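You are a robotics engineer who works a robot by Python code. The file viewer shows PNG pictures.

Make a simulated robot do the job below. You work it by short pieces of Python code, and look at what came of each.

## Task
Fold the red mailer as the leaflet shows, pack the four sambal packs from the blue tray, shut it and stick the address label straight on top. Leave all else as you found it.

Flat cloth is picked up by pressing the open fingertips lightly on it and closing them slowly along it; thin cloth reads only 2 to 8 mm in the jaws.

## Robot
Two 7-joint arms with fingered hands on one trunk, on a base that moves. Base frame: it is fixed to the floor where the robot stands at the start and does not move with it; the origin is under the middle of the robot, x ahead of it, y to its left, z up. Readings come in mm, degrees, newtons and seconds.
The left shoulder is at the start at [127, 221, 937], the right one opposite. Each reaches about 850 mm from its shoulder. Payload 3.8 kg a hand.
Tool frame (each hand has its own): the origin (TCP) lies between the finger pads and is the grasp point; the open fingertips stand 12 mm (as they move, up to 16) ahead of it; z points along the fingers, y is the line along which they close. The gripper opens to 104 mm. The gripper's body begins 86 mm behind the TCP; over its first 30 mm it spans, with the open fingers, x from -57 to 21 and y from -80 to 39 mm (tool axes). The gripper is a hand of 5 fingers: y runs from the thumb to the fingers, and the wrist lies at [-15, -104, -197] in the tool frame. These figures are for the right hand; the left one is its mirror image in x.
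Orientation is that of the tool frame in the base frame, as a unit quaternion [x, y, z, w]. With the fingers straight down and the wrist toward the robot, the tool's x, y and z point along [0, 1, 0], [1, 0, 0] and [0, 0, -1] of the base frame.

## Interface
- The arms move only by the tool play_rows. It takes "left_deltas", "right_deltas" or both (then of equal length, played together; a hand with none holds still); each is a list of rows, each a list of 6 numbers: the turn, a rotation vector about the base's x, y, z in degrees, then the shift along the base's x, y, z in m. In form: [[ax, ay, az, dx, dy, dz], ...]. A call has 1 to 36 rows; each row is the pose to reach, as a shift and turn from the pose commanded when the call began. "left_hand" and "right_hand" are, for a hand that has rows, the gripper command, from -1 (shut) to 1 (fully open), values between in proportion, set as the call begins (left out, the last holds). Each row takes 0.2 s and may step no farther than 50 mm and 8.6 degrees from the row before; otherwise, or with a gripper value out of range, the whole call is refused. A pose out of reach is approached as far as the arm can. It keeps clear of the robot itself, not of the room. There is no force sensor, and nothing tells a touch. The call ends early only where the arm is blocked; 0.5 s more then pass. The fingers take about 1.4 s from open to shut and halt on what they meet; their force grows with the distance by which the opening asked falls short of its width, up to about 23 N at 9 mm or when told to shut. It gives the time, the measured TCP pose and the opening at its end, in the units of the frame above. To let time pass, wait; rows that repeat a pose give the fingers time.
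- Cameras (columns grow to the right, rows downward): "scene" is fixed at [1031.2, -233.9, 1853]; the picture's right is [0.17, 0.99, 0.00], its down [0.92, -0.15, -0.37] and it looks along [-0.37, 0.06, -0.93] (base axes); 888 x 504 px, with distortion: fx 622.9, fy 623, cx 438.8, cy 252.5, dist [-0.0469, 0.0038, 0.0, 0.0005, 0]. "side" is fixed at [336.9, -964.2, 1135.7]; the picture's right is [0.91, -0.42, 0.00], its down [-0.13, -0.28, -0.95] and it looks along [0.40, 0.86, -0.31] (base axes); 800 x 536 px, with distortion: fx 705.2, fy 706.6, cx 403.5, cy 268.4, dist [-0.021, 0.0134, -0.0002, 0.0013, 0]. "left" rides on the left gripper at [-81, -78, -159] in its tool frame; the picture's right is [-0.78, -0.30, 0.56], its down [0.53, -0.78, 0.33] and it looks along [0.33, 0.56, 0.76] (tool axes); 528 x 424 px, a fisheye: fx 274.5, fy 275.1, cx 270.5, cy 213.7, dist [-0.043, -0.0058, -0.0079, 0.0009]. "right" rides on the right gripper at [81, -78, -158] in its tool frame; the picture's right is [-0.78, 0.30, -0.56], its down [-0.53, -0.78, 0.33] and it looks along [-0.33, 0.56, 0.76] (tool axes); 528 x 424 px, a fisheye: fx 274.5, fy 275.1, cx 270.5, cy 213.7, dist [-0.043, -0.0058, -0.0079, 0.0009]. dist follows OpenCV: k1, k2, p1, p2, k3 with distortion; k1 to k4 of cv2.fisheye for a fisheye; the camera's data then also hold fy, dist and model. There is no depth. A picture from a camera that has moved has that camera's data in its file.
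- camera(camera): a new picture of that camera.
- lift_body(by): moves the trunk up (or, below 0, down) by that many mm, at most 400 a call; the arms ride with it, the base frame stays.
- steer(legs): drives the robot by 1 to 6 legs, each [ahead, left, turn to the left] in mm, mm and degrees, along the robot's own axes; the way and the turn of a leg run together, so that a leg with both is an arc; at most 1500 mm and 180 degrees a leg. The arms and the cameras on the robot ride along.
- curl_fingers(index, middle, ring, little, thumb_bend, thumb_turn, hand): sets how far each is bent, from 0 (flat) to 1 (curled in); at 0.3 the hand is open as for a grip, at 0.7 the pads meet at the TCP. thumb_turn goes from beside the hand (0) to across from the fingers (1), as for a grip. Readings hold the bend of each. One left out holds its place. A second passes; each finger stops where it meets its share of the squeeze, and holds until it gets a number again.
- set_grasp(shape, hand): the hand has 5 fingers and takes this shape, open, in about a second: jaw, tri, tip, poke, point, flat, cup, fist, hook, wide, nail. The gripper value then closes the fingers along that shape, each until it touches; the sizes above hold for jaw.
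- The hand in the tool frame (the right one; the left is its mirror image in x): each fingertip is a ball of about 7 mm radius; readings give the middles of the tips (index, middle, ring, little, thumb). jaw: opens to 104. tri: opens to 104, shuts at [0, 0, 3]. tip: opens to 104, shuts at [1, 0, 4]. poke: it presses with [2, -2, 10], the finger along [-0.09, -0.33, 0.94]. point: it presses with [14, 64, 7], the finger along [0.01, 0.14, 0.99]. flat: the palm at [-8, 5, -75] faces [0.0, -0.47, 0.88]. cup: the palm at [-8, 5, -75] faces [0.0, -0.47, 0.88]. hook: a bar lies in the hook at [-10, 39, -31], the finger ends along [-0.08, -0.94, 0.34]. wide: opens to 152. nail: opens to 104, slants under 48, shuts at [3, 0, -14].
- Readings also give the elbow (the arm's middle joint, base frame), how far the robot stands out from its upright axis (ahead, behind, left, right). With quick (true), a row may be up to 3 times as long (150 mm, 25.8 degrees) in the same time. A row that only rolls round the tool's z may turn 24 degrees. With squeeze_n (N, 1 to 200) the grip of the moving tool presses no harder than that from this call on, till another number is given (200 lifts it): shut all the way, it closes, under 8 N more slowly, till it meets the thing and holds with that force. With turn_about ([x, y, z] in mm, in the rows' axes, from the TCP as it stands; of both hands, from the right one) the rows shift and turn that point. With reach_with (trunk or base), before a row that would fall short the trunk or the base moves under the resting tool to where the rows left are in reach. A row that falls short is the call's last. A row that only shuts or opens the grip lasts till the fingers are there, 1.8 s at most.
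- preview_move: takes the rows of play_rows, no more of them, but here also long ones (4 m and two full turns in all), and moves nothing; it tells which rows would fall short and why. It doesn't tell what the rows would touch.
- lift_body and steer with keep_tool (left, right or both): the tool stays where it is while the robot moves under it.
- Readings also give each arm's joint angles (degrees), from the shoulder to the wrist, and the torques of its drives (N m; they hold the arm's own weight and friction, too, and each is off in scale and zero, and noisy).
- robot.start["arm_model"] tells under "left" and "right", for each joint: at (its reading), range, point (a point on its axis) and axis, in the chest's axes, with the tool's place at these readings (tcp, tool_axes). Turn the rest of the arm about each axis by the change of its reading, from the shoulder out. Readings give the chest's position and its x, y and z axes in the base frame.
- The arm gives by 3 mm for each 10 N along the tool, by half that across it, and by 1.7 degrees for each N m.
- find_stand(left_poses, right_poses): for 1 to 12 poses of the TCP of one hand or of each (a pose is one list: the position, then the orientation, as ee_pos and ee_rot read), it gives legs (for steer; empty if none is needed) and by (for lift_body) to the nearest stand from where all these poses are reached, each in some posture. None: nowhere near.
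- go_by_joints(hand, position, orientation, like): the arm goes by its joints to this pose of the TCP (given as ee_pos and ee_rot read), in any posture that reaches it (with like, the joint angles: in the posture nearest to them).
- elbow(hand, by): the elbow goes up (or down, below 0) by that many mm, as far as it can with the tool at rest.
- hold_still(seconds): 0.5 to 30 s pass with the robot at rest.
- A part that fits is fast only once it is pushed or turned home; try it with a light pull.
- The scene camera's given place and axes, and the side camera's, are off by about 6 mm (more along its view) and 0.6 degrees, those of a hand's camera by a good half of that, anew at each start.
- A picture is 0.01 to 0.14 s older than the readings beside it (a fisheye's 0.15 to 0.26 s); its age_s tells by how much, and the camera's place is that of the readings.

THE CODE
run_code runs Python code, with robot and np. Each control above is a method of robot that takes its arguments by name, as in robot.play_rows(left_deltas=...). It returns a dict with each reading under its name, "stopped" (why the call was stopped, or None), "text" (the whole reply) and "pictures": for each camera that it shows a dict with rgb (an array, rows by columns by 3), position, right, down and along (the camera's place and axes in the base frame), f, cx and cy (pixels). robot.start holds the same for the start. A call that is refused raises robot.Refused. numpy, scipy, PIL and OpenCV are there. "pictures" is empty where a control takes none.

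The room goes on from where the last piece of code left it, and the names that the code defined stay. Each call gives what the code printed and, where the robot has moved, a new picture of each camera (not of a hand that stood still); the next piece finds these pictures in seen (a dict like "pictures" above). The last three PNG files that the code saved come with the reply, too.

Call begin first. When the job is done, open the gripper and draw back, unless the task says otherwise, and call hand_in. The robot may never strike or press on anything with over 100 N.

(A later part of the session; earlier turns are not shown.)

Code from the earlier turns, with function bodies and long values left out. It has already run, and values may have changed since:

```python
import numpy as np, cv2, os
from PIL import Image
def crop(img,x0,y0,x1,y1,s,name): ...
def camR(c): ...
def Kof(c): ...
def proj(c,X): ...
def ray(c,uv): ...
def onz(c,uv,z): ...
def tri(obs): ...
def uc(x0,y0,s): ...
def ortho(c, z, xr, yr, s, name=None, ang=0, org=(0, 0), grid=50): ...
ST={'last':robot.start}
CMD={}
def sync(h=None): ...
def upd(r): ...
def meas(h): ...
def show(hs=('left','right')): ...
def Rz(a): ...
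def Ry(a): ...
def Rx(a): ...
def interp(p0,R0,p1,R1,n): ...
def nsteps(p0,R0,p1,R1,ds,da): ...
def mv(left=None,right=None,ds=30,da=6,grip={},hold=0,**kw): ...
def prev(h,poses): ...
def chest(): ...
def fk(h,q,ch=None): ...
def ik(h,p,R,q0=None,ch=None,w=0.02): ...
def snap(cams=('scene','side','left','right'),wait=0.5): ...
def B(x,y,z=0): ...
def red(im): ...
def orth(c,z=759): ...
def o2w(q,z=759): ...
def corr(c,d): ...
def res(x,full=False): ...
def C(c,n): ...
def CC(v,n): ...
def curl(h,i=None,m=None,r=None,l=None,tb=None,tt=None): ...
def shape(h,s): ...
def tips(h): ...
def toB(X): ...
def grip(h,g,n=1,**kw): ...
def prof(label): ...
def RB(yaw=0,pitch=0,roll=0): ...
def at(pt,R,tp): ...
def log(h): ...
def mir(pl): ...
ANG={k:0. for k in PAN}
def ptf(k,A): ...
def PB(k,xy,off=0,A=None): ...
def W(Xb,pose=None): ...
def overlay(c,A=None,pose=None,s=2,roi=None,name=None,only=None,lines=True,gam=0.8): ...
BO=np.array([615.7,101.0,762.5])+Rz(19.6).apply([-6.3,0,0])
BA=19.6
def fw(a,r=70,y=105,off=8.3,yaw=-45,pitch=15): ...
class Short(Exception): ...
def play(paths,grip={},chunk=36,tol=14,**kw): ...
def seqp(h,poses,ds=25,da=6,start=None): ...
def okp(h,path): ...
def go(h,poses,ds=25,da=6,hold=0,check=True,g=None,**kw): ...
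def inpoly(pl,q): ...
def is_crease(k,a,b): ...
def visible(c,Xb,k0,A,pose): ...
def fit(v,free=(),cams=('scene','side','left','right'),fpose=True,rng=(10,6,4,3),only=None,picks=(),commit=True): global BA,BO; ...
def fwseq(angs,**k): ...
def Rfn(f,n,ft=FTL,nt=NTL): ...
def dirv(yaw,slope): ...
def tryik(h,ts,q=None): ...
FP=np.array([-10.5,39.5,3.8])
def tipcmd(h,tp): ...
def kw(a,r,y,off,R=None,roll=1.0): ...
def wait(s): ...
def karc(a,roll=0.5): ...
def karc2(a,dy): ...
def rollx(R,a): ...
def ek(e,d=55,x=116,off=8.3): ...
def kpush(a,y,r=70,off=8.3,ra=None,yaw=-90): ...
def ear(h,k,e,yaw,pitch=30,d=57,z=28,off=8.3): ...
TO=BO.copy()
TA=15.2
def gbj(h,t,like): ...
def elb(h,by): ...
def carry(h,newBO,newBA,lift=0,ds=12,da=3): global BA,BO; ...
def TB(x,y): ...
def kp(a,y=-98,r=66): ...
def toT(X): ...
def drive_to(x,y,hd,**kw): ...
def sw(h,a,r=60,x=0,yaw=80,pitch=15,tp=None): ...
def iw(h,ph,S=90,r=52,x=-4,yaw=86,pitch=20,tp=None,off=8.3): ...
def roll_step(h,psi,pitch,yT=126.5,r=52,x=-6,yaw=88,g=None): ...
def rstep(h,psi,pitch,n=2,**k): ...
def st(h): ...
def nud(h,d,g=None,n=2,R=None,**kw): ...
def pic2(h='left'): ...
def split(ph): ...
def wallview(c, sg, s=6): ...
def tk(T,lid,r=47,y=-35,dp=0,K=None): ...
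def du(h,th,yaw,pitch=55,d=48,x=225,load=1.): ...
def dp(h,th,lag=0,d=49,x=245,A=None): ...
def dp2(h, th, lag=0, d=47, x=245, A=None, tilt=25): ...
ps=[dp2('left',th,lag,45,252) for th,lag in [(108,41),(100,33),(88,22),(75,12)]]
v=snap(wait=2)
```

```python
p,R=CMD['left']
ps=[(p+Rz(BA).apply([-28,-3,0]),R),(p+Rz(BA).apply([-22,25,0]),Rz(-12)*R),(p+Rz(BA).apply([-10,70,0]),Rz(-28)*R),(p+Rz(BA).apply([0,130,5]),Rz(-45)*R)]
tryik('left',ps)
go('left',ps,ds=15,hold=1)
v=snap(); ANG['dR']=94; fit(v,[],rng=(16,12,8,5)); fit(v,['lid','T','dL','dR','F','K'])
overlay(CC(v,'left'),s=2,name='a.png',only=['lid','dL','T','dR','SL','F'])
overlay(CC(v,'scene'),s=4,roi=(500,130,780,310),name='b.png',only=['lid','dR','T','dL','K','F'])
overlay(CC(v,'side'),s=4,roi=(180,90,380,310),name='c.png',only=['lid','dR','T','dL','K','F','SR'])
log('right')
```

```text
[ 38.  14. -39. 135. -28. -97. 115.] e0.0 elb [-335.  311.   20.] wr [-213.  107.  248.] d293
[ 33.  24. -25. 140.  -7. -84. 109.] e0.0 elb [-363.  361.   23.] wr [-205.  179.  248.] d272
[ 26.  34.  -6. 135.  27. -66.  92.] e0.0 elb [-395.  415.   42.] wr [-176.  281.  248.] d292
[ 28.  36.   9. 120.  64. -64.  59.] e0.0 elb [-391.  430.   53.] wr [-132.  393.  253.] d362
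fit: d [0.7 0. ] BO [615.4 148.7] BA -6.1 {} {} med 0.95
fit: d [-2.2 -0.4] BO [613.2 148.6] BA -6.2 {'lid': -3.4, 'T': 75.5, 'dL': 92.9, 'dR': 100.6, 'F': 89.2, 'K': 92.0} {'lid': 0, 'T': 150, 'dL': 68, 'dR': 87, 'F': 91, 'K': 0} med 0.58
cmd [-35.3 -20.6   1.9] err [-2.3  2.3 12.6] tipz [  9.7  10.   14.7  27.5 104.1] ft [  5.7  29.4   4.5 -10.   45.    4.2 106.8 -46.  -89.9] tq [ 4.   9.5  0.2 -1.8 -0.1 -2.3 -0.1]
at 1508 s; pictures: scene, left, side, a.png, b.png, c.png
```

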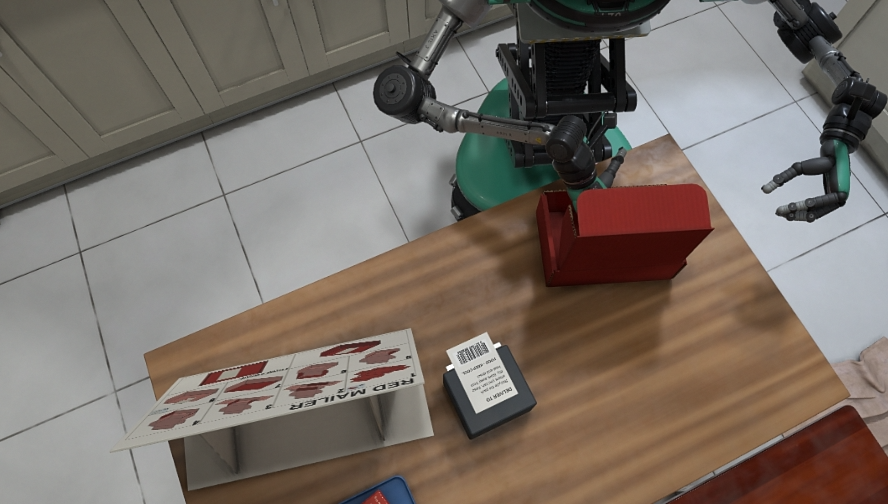

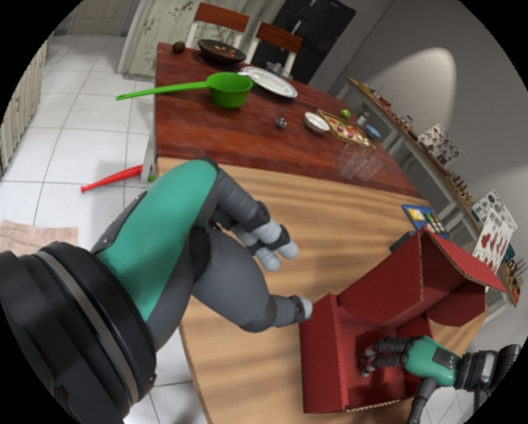

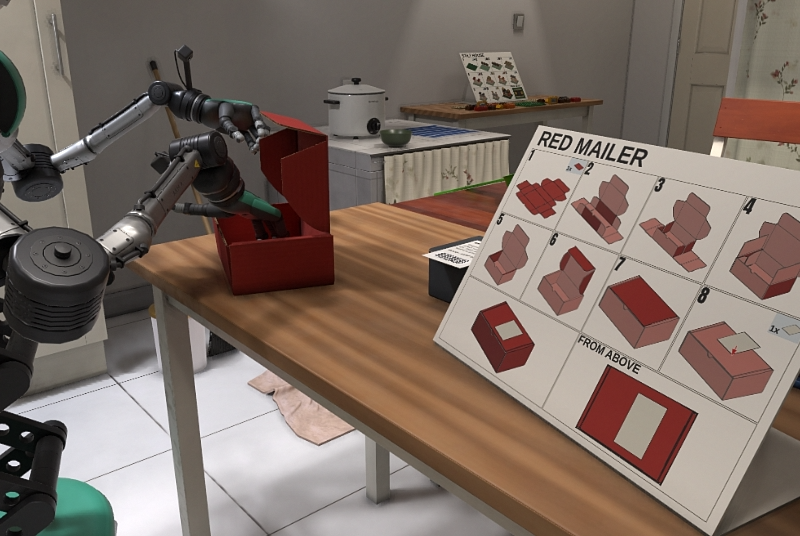

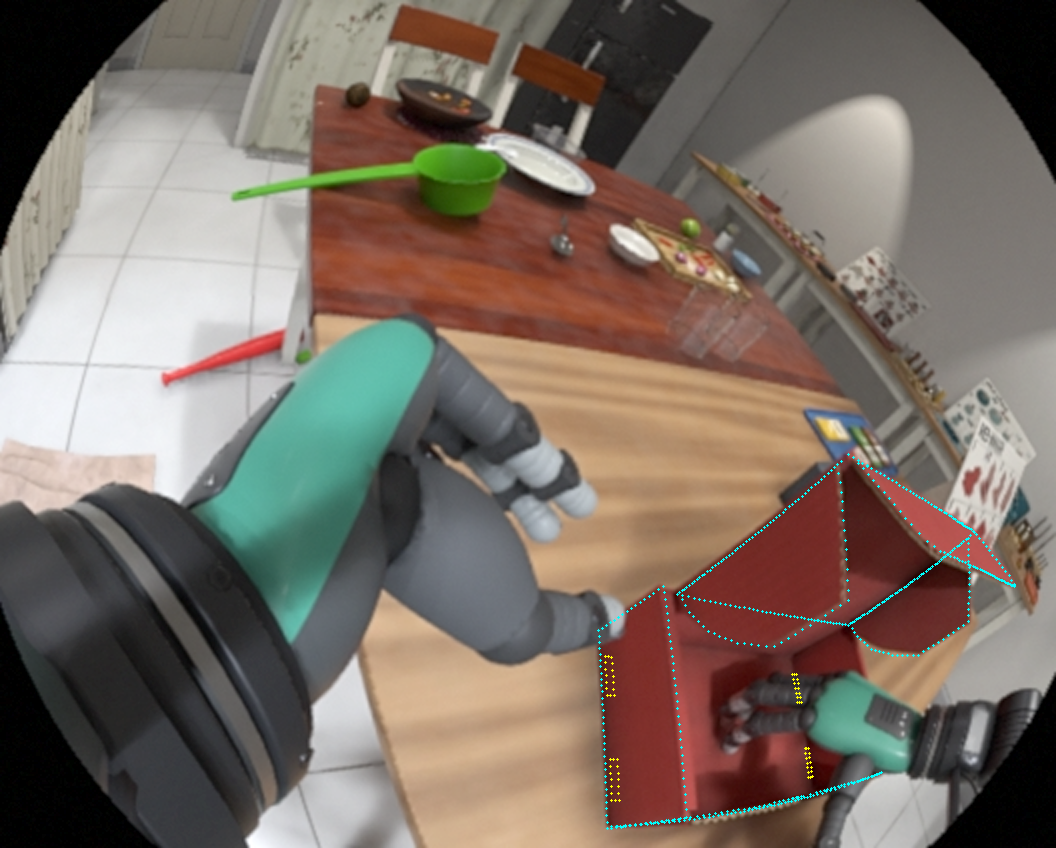

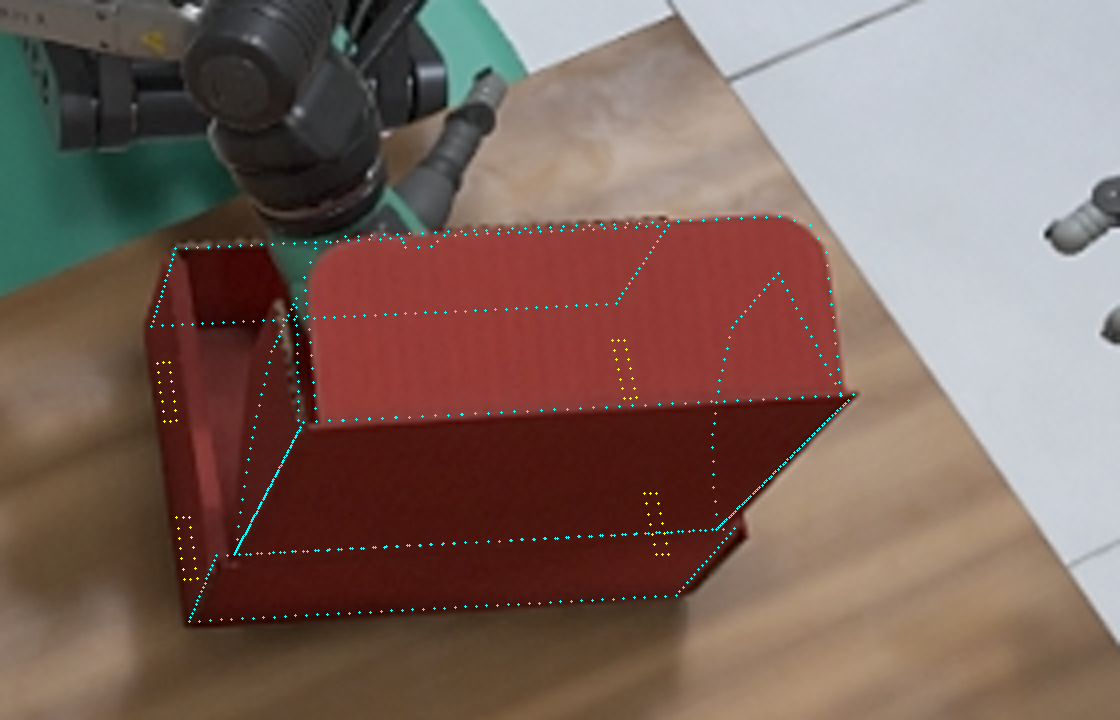

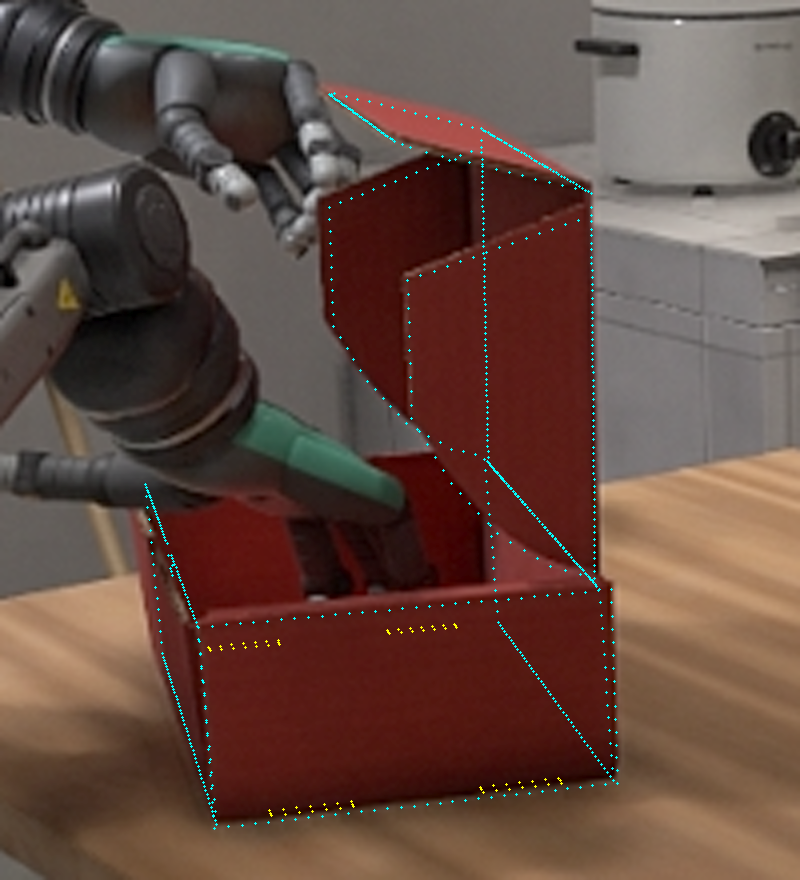

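```python
p,R=CMD['right']
go('right',[(p+[0,0,30],R)],ds=8,hold=2)
go('right',[at(B(-14,-10,65),RB(38,-3),FP),at(B(-48,-12,110),RB(38,-3),FP),at(B(-70,-40,140),RB(38,-3),FP),at(B(-70,-150,175),RB(40,5),FP),at(B(-30,-260,200),RB(45,20),FP)],ds=20,hold=1)
shape('right','jaw'); grip('right',0,n=3)
v=snap(); ANG['dR']=95; fit(v,[],rng=(16,12,8,5)); fit(v,['lid','T','dL','dR','F','K'])
overlay(CC(v,'right'),s=2,name='a.png',only=['lid','dL','T','dR','SR','F'])
overlay(CC(v,'scene'),s=4,roi=(500,130,780,310),name='b.png',only=['lid','dR','T','dL','K','F'])
overlay(CC(v,'side'),s=4,roi=(180,90,380,310),name='c.png',only=['lid','dR','T','dL','K','F','SR'])
print(TO,TA,toT(BO),toT([1050,-350,760]))
```

```text
fit: d [0.1 0.1] BO [613.3 148.7] BA -6.2 {} {} med 0.84
fit: d [0.  0.1] BO [613.3 148.7] BA -6.2 {'lid': 0.6, 'T': 75.2, 'dL': 90.7, 'dR': 93.1, 'F': 88.6, 'K': 89.3} {'lid': 0, 'T': 164, 'dL': 70, 'dR': 120, 'F': 125, 'K': 0} med 0.59
[610.6  96.5 762.5] 15.2 [16.3 49.8  0. ] [ 306.9 -546.    -2.5]
at 1517 s; pictures: scene, right, side, a.png, b.png, c.png
```

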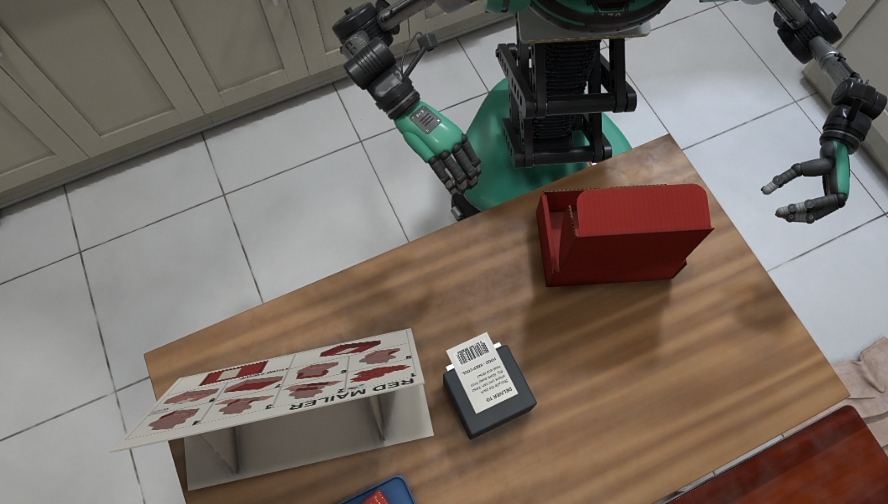

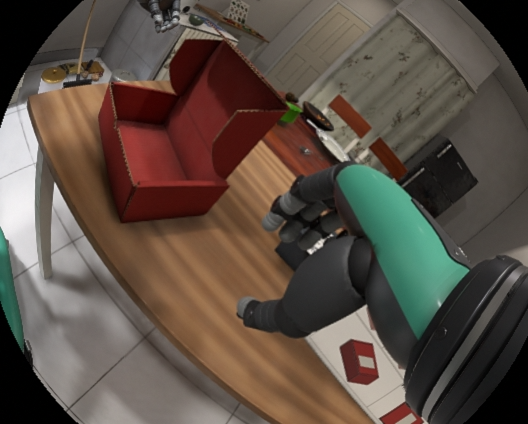

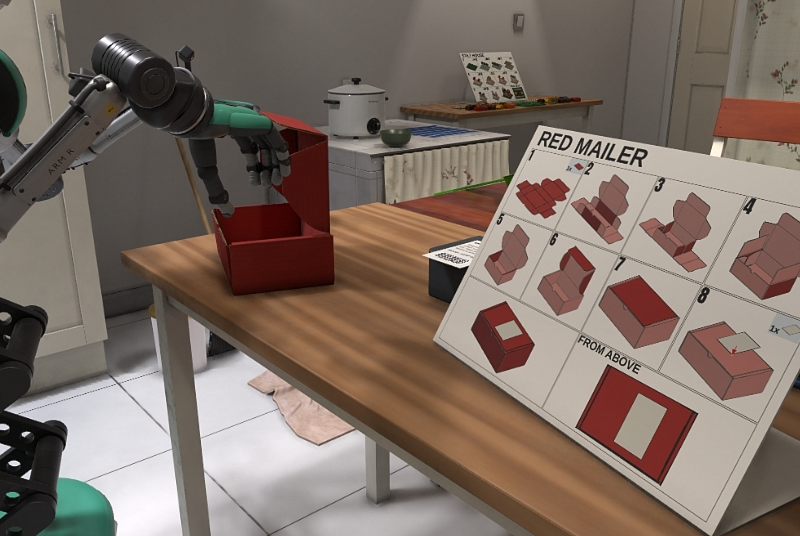

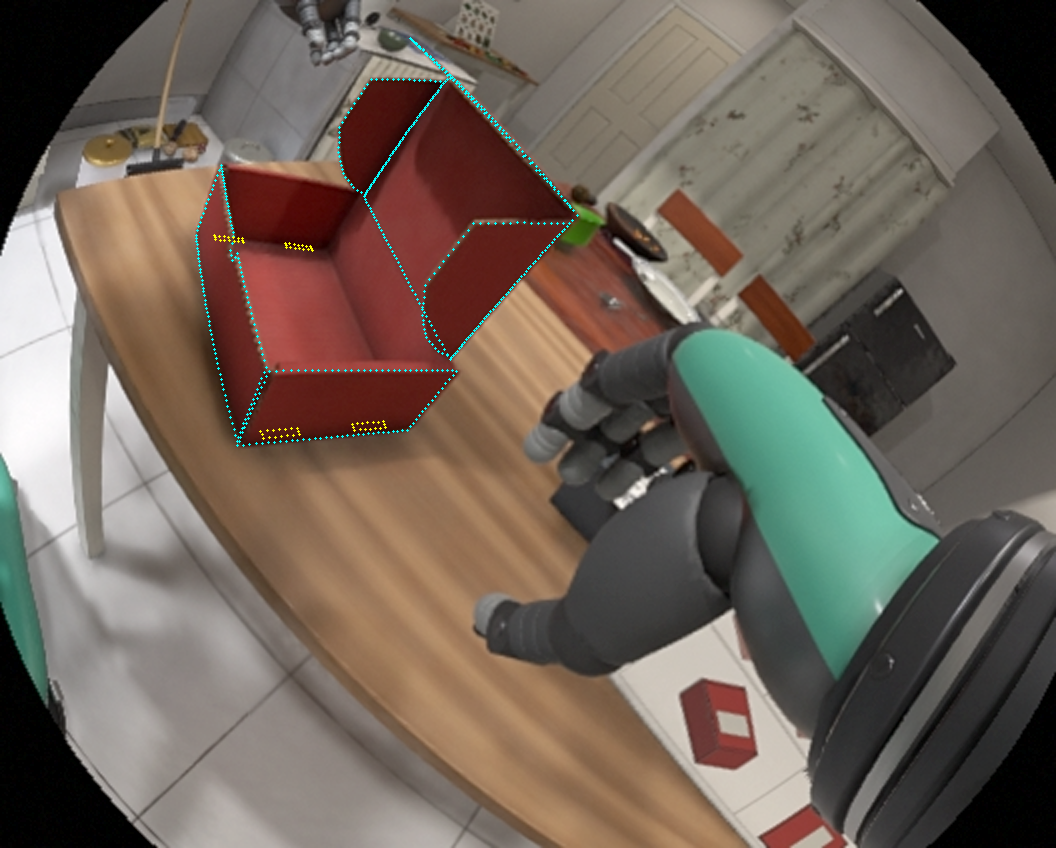

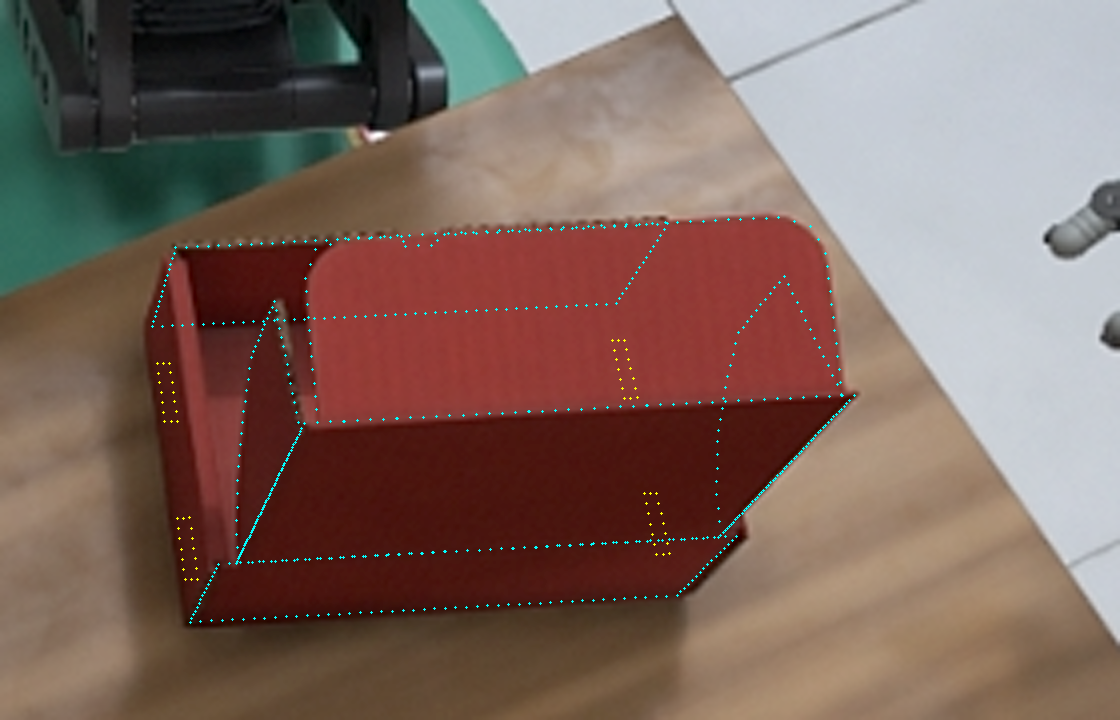

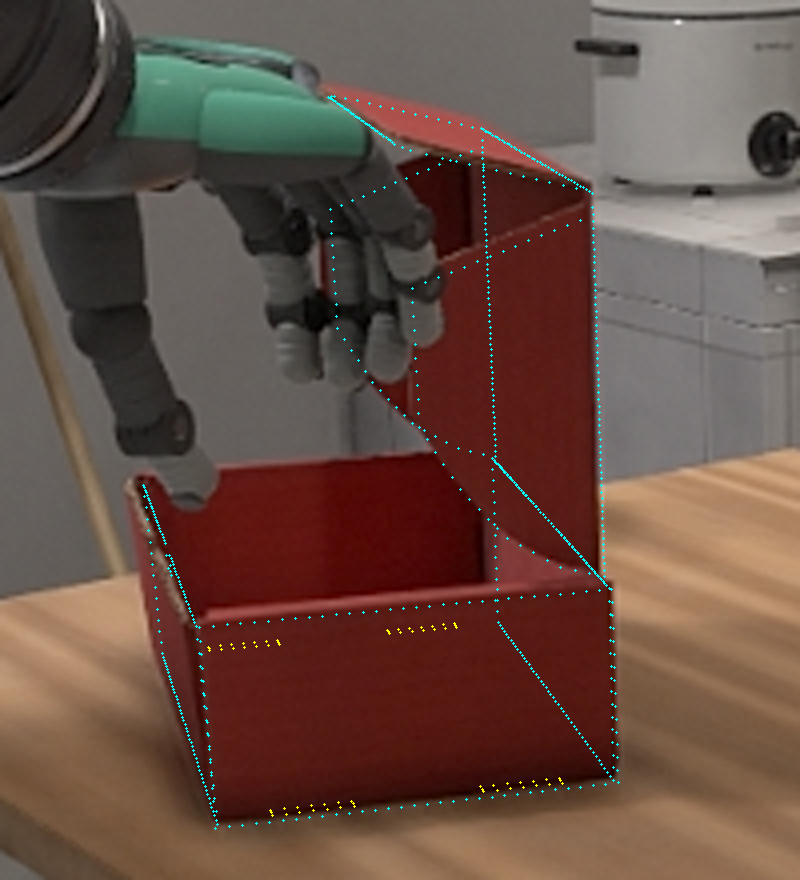

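```python
c=CC(v,'scene')
for uv in [(0,262),(200,133),(380,65),(470,36),(803,77),(888,160),(0,290)]:
    P=onz(c,uv,0); print(uv,P.round(0),toT(P).round(0))
for uv in [(145,353),(186,503),(668,134),(848,397),(845,406),(668,500),(400,477),(340,503),(415,503)]:
    P=onz(c,uv,760); print('tab',uv,P.round(0),toT(P).round(0))
print(toT([336.9,-964.2,1135.7]), toT([74.3,235.9,0]))
show()
# camera direction for candidate look poses
for yaw,pitch in [(-60,45),(-90,45),(-110,45)]:
    R=RB(yaw,pitch); print(yaw,pitch,R.apply([-.33,.56,.76]))
```

```text
(0, 262) [[   65. -1545.     0.]] [[ -957. -1441.  -762.]]
(200, 133) [[-323. -875.    0.]] [[-1156.  -693.  -762.]]
(380, 65) [[-510. -208.    0.]] [[-1161.     0.  -762.]]
(470, 36) [[-590.  146.    0.]] [[-1146.   362.  -762.]]
(803, 77) [[-209. 1335.   -0.]] [[-466. 1410. -763.]]
(888, 160) [[ 177. 1499.   -0.]] [[ -51. 1467. -763.]]
(0, 290) [[  165. -1534.     0.]] [[ -857. -1457.  -762.]]
tab (145, 353) [[ 687. -717.  760.]] [[-140. -805.   -2.]]
tab (186, 503) [[ 954. -646.  760.]] [[ 136. -807.   -2.]]
tab (668, 134) [[394. 351. 760.]] [[-142.  302.   -2.]]
tab (848, 397) [[969. 506. 760.]] [[453. 301.  -2.]]
tab (845, 406) [[983. 494. 760.]] [[464. 286.  -2.]]
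tab (668, 500) [[1076.  140.  760.]] [[461. -80.  -2.]]
tab (400, 477) [[ 967. -290.  760.]] [[ 243. -467.   -2.]]
tab (340, 503) [[ 992. -393.  760.]] [[ 240. -573.   -2.]]
tab (415, 503) [[1012. -272.  760.]] [[ 290. -460.   -2.]]
[-542.3 -951.8  373.2] [-481.   275.2 -762.5]
left p [667.7 397.5 943.6] err [0.6 0.2 0.1] rerr [ 0.1 -0.2  0.2] w 28.8 q [ 25.  50.   5. 120.  70. -52.  64.] elb [258. 667. 857.]
right p [ 516.7 -122.7  952.7] err [-1.8 -0.2  0.1] rerr [-0.2  0.1  0.1] w 51.9 q [ 15.  56.  33. 121.  96. -80. -23.] elb [ 142. -242.  891.]
-60 45 [ 0.1 -1.  -0.1]
-90 45 [-0.4 -0.9 -0.1]
-110 45 [-0.7 -0.7 -0.1]
at 1517 s; pictures: none, as the robot has not moved
```

```python
def RP(x,y,z):
    X,Y,H=ST['last']['robot x, y, heading']; return np.array([X,Y,0])+Rz(H).apply([x,y,z])
def RR(yaw=0,pitch=0,roll=0):
    H=ST['last']['robot x, y, heading'][2]; return RB(yaw+H-BA,pitch,roll)
def RT(yaw=0,pitch=0,roll=0): return RB(yaw+TA-BA,pitch,roll)
def TW(x,y,z=0): return TO+Rz(TA).apply([x,y,z])
def where():
    X,Y,H=ST['last']['robot x, y, heading']; print('robot T',toT([X,Y,0])[:2].round(0),'hd T %.1f'%(H-TA),'chest z',ST['last']['chest position'][2],'out',ST['last']['stands out'])
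def driveT(x,y,hd,**kw):
    P=TW(x,y); drive_to(P[0],P[1],hd+TA,**kw); where()
driveT(-720,275,-19.8)
driveT(-720,275,0)
ps=[(RP(450,330,950),RR(-20,25)),(RP(380,450,930),RR(20,20)),(RP(300,520,900),RR(45,10))]
tryik('left',ps)
ps2=[(RP(480,-300,980),RR(10,25)),(RP(400,-480,1000),RR(-50,25))]
tryik('right',ps2)
```

```text
[-154.3, 171.7, -4.8]
robot T [-718.  273.] hd T -20.0 chest z 1049.9 out [612.0, 360.0, 522.0, 543.0]
[-154.6, 176.8, 15.2]
robot T [-717.  278.] hd T 0.0 chest z 1050.4 out [612.0, 375.0, 522.0, 543.0]
[  4.  45.  45. 138.  75. -76.  -3.] e0.0 elb [-867.  377.   84.] wr [-646.  428.  322.] d281
[ -3.  36.  61. 144.  52. -91.  15.] e9.0 elb [-893.  336.   62.] wr [-709.  418.  323.] d250
[  -8.   31.   69.  144.   40. -103.   23.] e3.9 elb [-914.  310.   58.] wr [-745.  425.  316.] d250
[ 17.  53.  30. 141.  59. -80.  20.] e0.0 elb [-490. -445.  112.] wr [-354. -265.  352.] d265
[  11.   55.   42.  144.   24. -112.   45.] e1.3 elb [-504. -461.  125.] wr [-381. -284.  373.] d250
at 1522 s; pictures: scene, right, left, side
```

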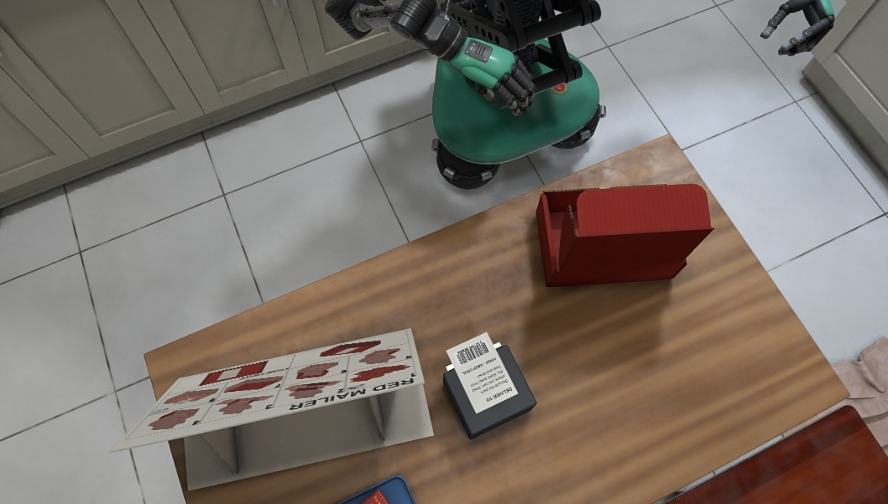

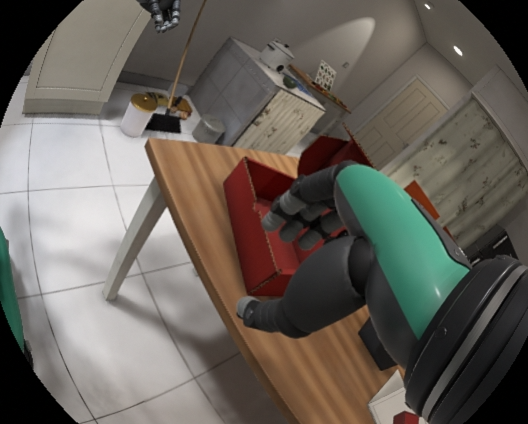

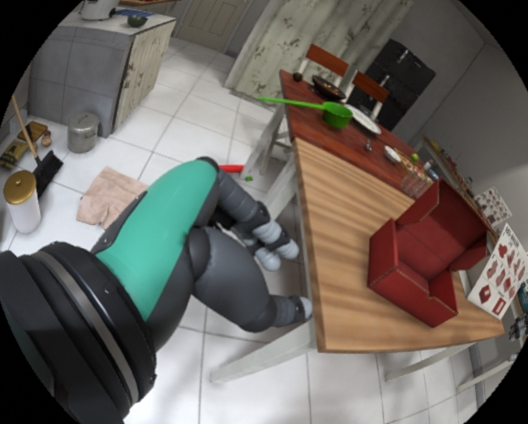

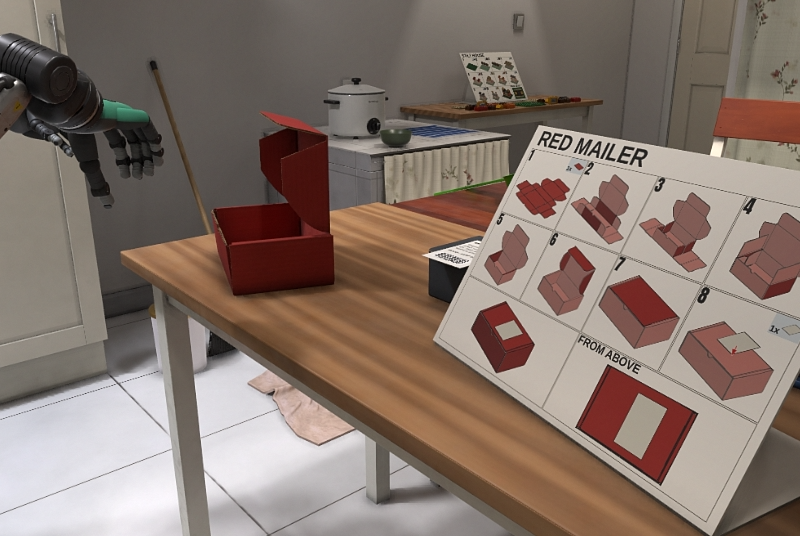

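```python
ps=[(RP(480,400,930),RR(-15,20)),(RP(370,590,880),RR(30,10))]
tryik('left',ps)
go('left',ps); shape('left','jaw'); grip('left',-0.5)
driveT(-660,275,0)
ps2=[(RP(490,-300,980),RR(10,25)),(RP(420,-540,980),RR(-60,25))]
tryik('right',ps2)
go('right',ps2); show()
v=snap(('right',))
Image.fromarray(v['right']['rgb']).resize((1320,1060),Image.BICUBIC).save('a.png')
```

```text
[  6.  50.  43. 125.  74. -76.  -7.] e0.0 elb [-865.  396.  104.] wr [-631.  489.  317.] d342
[ -6.  40.  63. 122.  48. -87.   7.] e0.0 elb [-904.  349.   79.] wr [-734.  532.  294.] d355
[-100.5, 184.8, 15.7]
robot T [-663.  272.] hd T 0.5 chest z 1051.2 out [532.0, 392.0, 656.0, 542.0]
[ 19.  54.  28. 139.  59. -79.  19.] e0.0 elb [-430. -427.  117.] wr [-290. -244.  352.] d274
[  11.   55.   38.  134.   14. -107.   47.] e0.0 elb [-451. -442.  123.] wr [-272. -288.  352.] d299
left p [104.2 855.1 881.5] err [ 0.  -0.1  0. ] rerr [0. 0. 0.] w 26.5 q [-12.  42.  65. 122.  51. -84.  10.] elb [-211.  608.  860.]
right p [ 450.8 -223.3  979.9] err [ 0.8 -1.9 -0.1] rerr [ 0.1  0.  -0.1] w 51.9 q [   4.   59.   42.  134.   18. -105.   52.] elb [ 109. -256.  907.]
at 1537 s; pictures: scene, right, left, side, a.png
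```

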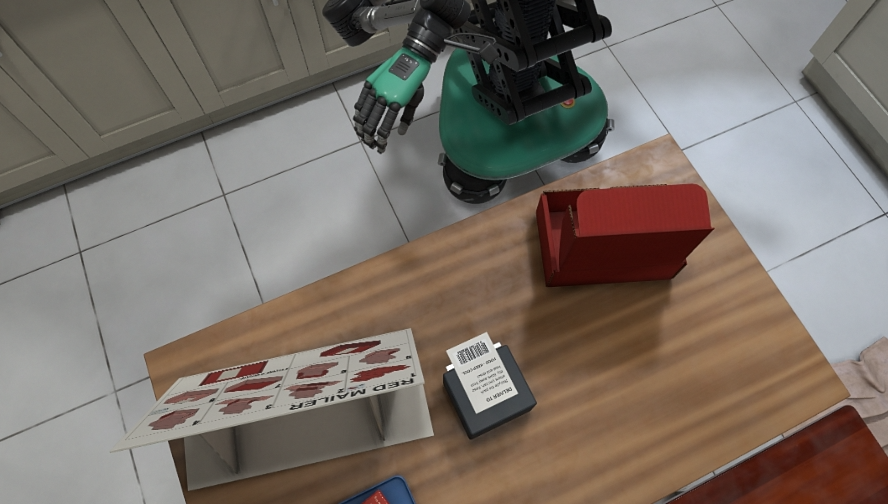

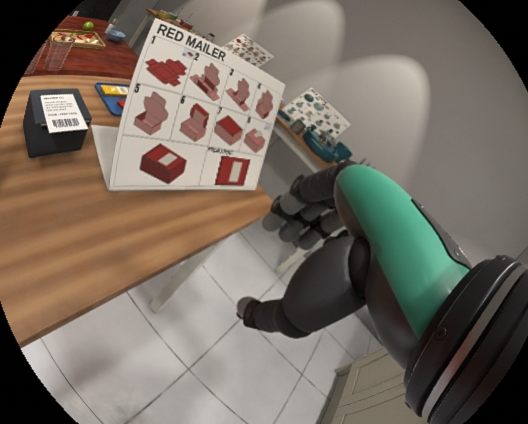

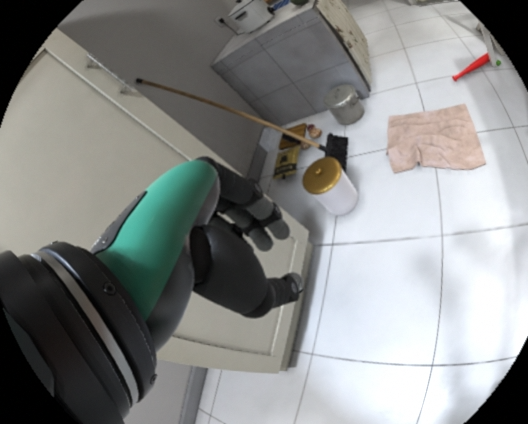

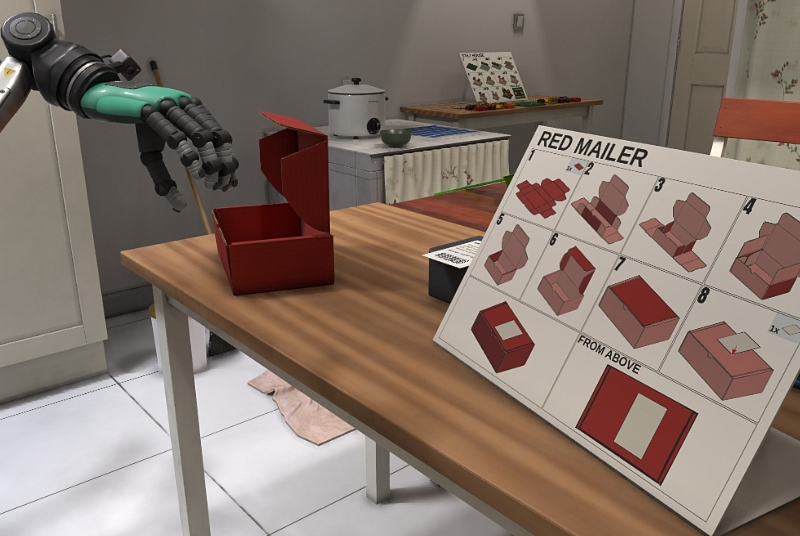

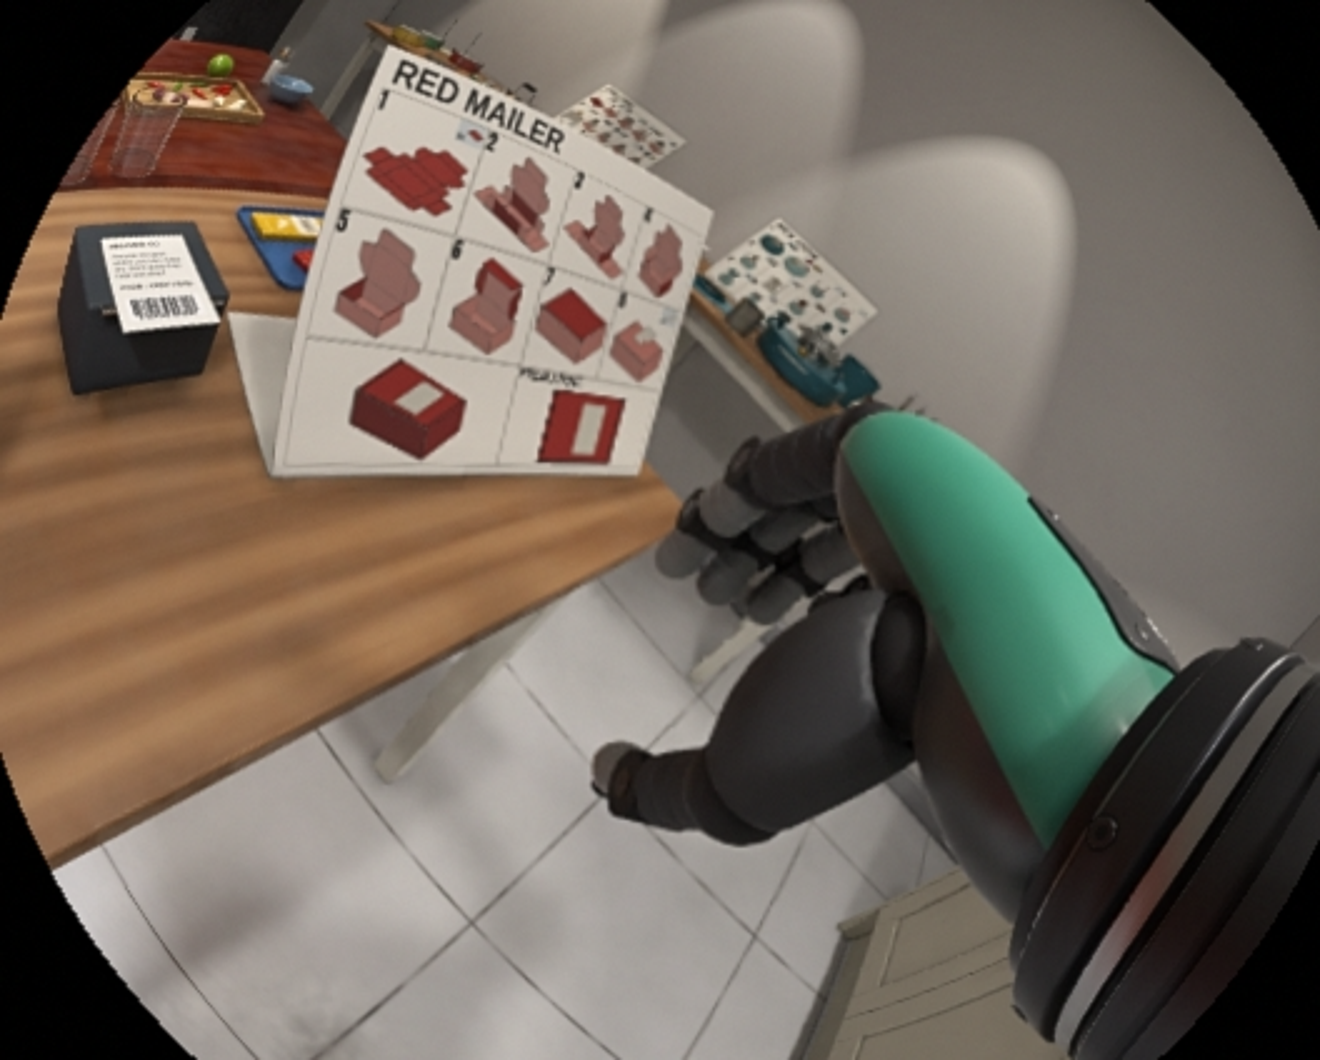

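```python
c=CC(v,'right')
for uv in [(697,680),(845,935),(385,778),(812,1060)]:
    P=onz(c,np.array(uv)/2.5,0); print(uv,toT(P).round(0))
driveT(-660,-750,0)
v=snap(('right',))
Image.fromarray(v['right']['rgb']).resize((1320,1060),Image.BICUBIC).save('a.png')
```

```text
(697, 680) [[ -344. -1726.  -762.]]
(845, 935) [[-1138. -1427.  -762.]]
(385, 778) [[ -87. -747. -762.]]
(812, 1060) [[-1193. -1006.  -762.]]
[166.2, -798.5, 15.1]
robot T [-664. -747.] hd T -0.1 chest z 1051.0 out [457.0, 392.0, 656.0, 596.0]
at 1543 s; pictures: scene, right, left, side, a.png
```

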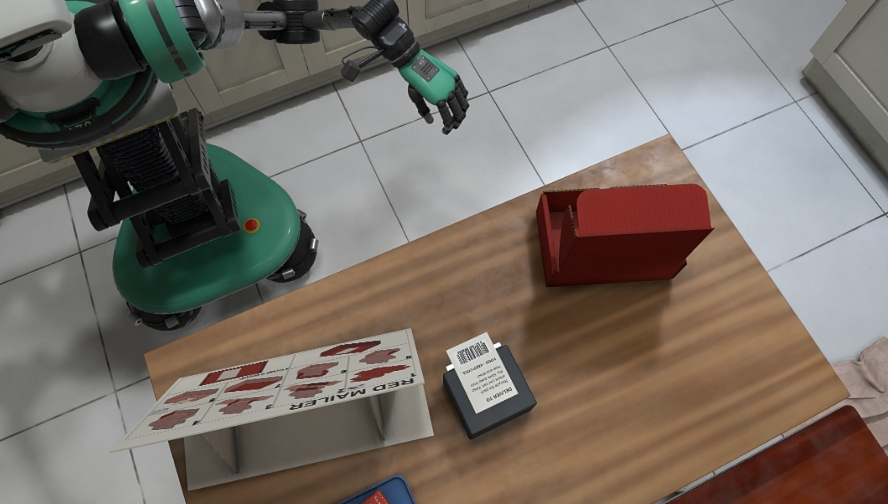

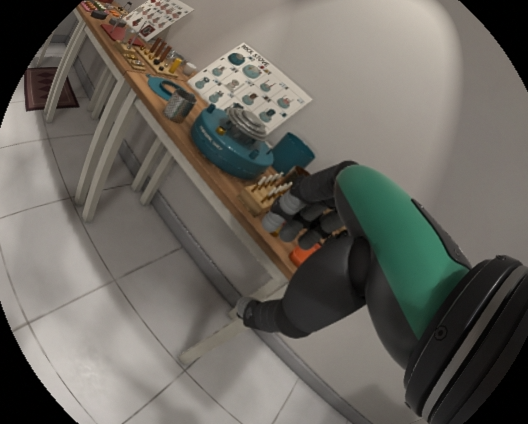

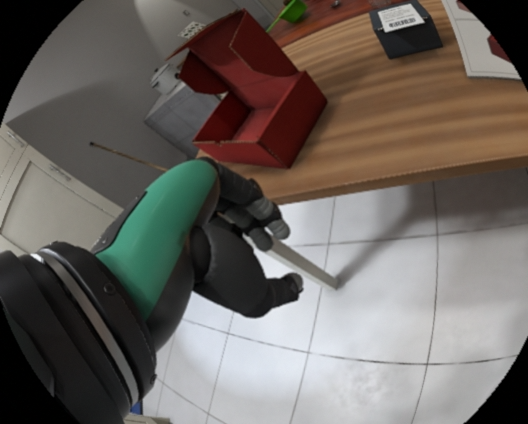

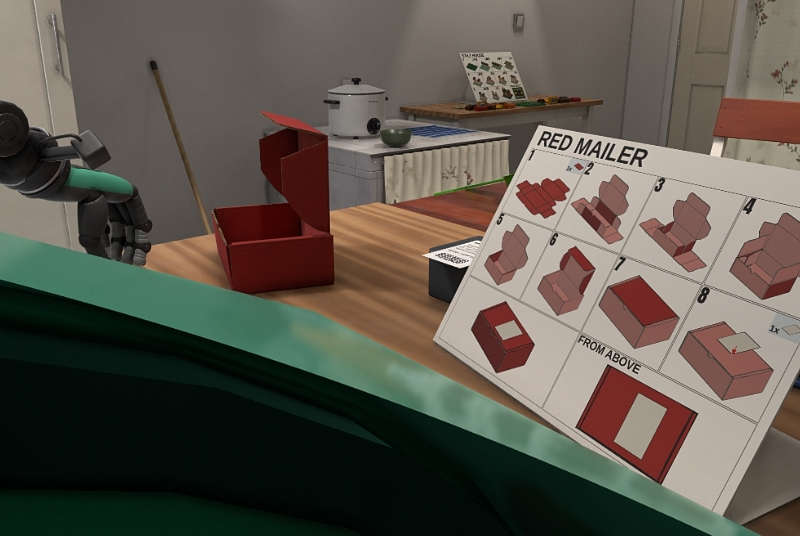

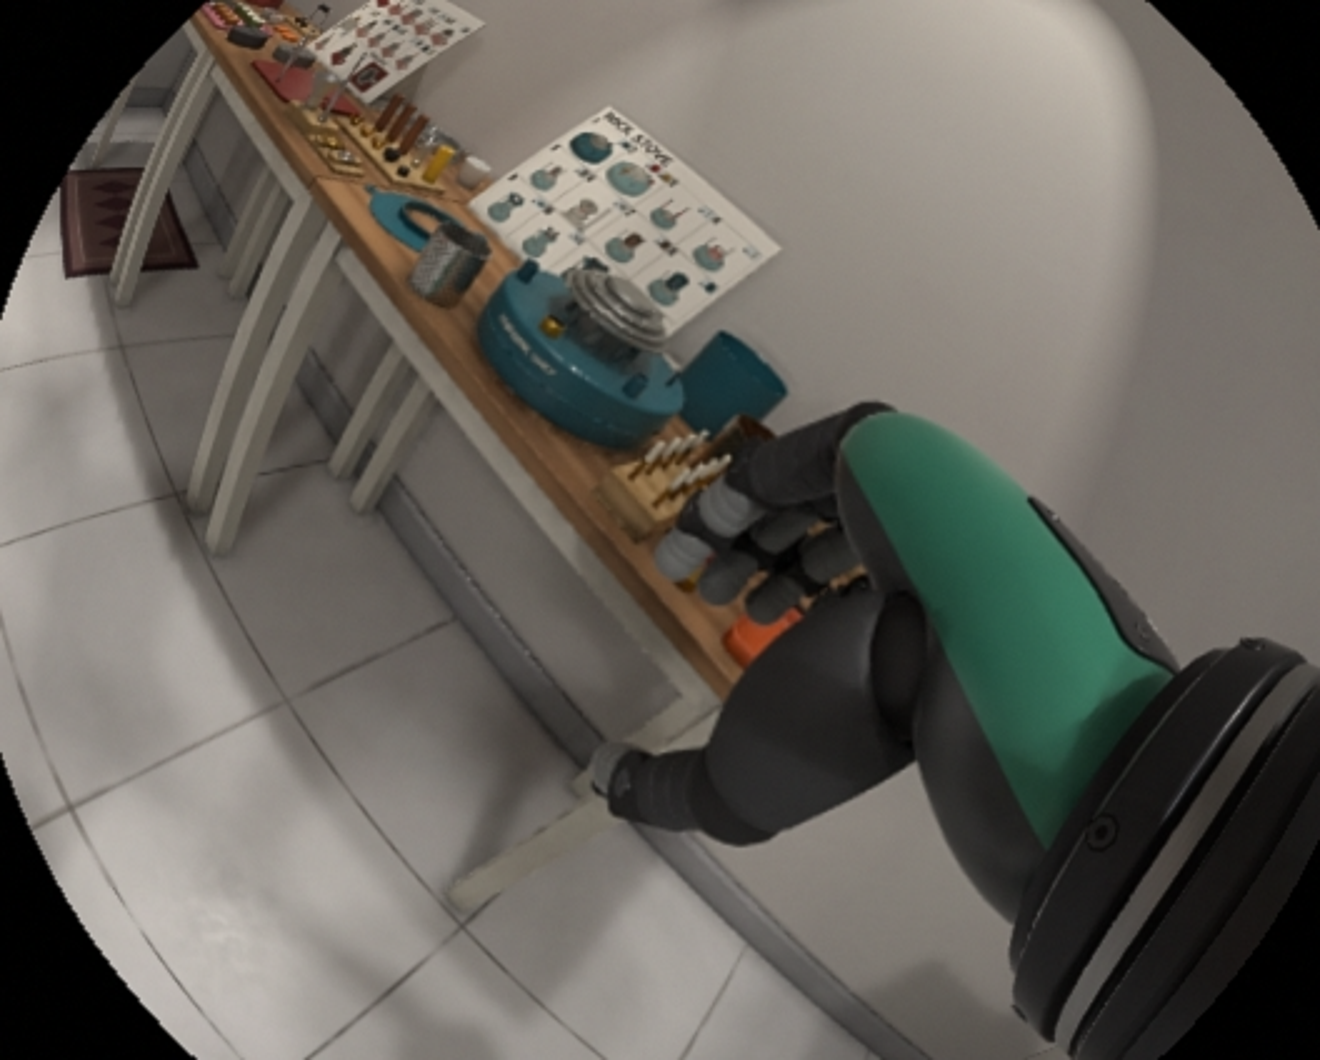

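```python
c=CC(v,'right')
for uv in [(460,905),(218,550),(200,510),(122,303),(66,275),(197,268)]:
    P=onz(c,np.array(uv)/2.5,0); print(uv,toT(P).round(0))
for uv in [(720,695),(520,440),(315,185),(190,28)]:
    P=onz(c,np.array(uv)/2.5,760); print('top',uv,toT(P).round(0))
def toR(P):
    X,Y,H=ST['last']['robot x, y, heading']; return Rz(-H).apply(np.array(P)-[X,Y,0])
for q in [[0,20,0,30,0,-10,0],[15,18,0,35,60,-30,0],[10,18,0,45,90,-30,0],[5,18,0,50,90,-20,0],[45,20,0,135,90,-20,0]]:
    p,R,J=fk('left',np.array(q,float)); print(q,'tcp',toR(p).round(0),'elb',toR(J[3][0]).round(0),'wr',toR(J[5][0]).round(0),'cam',toR(p+R.apply([-81,-78,-159])).round(0))
print(ST['last']['left_joint angles'])
```

```text
(460, 905) [[ -347. -1713.  -762.]]
(218, 550) [[  460. -1719.  -762.]]
(200, 510) [[  566. -1723.  -762.]]
(122, 303) [[ 1311. -1721.  -762.]]
(66, 275) [[ 1484. -1544.  -762.]]
(197, 268) [[ 1468. -2029.  -762.]]
top (720, 695) [[ -296. -1627.    -2.]]
top (520, 440) [[    4. -1649.    -2.]]
top (315, 185) [[  487. -1645.    -2.]]
top (190, 28) [[ 1359. -1608.    -2.]]
[0, 20, 0, 30, 0, -10, 0] tcp [ 78. 483. 246.] elb [ 38. 320. 768.] wr [ 95. 422. 460.] cam [ 89. 347. 385.]
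[15, 18, 0, 35, 60, -30, 0] tcp [321. 331. 282.] elb [111. 311. 762.] wr [271. 400. 488.] cam [351. 331. 474.]
[10, 18, 0, 45, 90, -30, 0] tcp [390. 291. 338.] elb [ 86. 310. 761.] wr [272. 390. 501.] cam [370. 354. 521.]
[5, 18, 0, 50, 90, -20, 0] tcp [379. 316. 332.] elb [ 62. 310. 762.] wr [248. 383. 500.] cam [349. 353. 520.]
[45, 20, 0, 135, 90, -20, 0] tcp [ 430.   97. 1264.] elb [244. 321. 815.] wr [ 368.  249. 1112.] cam [ 294.  199. 1169.]
[-11.6, 42.0, 65.2, 122.0, 50.9, -83.7, 10.1]
at 1543 s; pictures: none, as the robot has not moved
```

```python
upd(robot.lift_body(by=60)); wait(.6); sync(); where(); print(ST['last']['chest axes'])
def tryR(h,ts,q=None):
    for t in ts:
        q,e=ik(h,*t,q0=q); J=fk(h,q)[2]; print(q.round(0),'e%.1f'%e,'elbR',toR(J[3][0]).round(0),'wrR',toR(J[5][0]).round(0),'d%.0f'%np.linalg.norm(J[5][0]-J[1][0]),'sh',toR(J[1][0]).round(0))
    return q
for pitch in (25,45,60):
  for q0 in ([30,15,0,110,90,-40,0],):
    tryR('left',[(RP(560,170,980),RR(-5,pitch))],np.array(q0,float))
    tryR('right',[(RP(560,-170,980),RR(5,pitch))],np.array(q0,float))
```

```text
robot T [-664. -747.] hd T -0.1 chest z 1117.0 out [457.0, 392.0, 656.0, 596.0]
[[0.9477, 0.2613, -0.1832], [-0.2658, 0.964, 0.0], [0.1766, 0.0487, 0.9831]]
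[ 37.  27. -16. 128.  16. -83.  26.] e0.0 elbR [199. 349. 886.] wrR [ 384.  200. 1115.] d326 sh [  59.  221. 1110.]
[ 36.  28. -15. 129.  16. -84.  26.] e0.0 elbR [ 201. -350.  886.] wrR [ 384. -201. 1115.] d323 sh [  61. -222. 1110.]
[ 15.   3.  -5. 134.   2. -56.   3.] e0.0 elbR [110. 236. 821.] wrR [ 349.  204. 1046.] d297 sh [  59.  221. 1110.]
[ 14.   3.  -4. 135.   1. -56.   3.] e0.0 elbR [ 110. -236.  821.] wrR [ 349. -204. 1046.] d295 sh [  61. -222. 1110.]
[  4. -12.   0. 132.  16. -32. -25.] e0.0 elbR [ 58. 159. 823.] wrR [339. 205. 988.] d306 sh [  59.  221. 1110.]
[  4. -12.   1. 133.  16. -32. -25.] e0.0 elbR [  58. -159.  823.] wrR [ 339. -205.  988.] d304 sh [  61. -222. 1110.]
at 1545 s; pictures: scene, right, left, side
```

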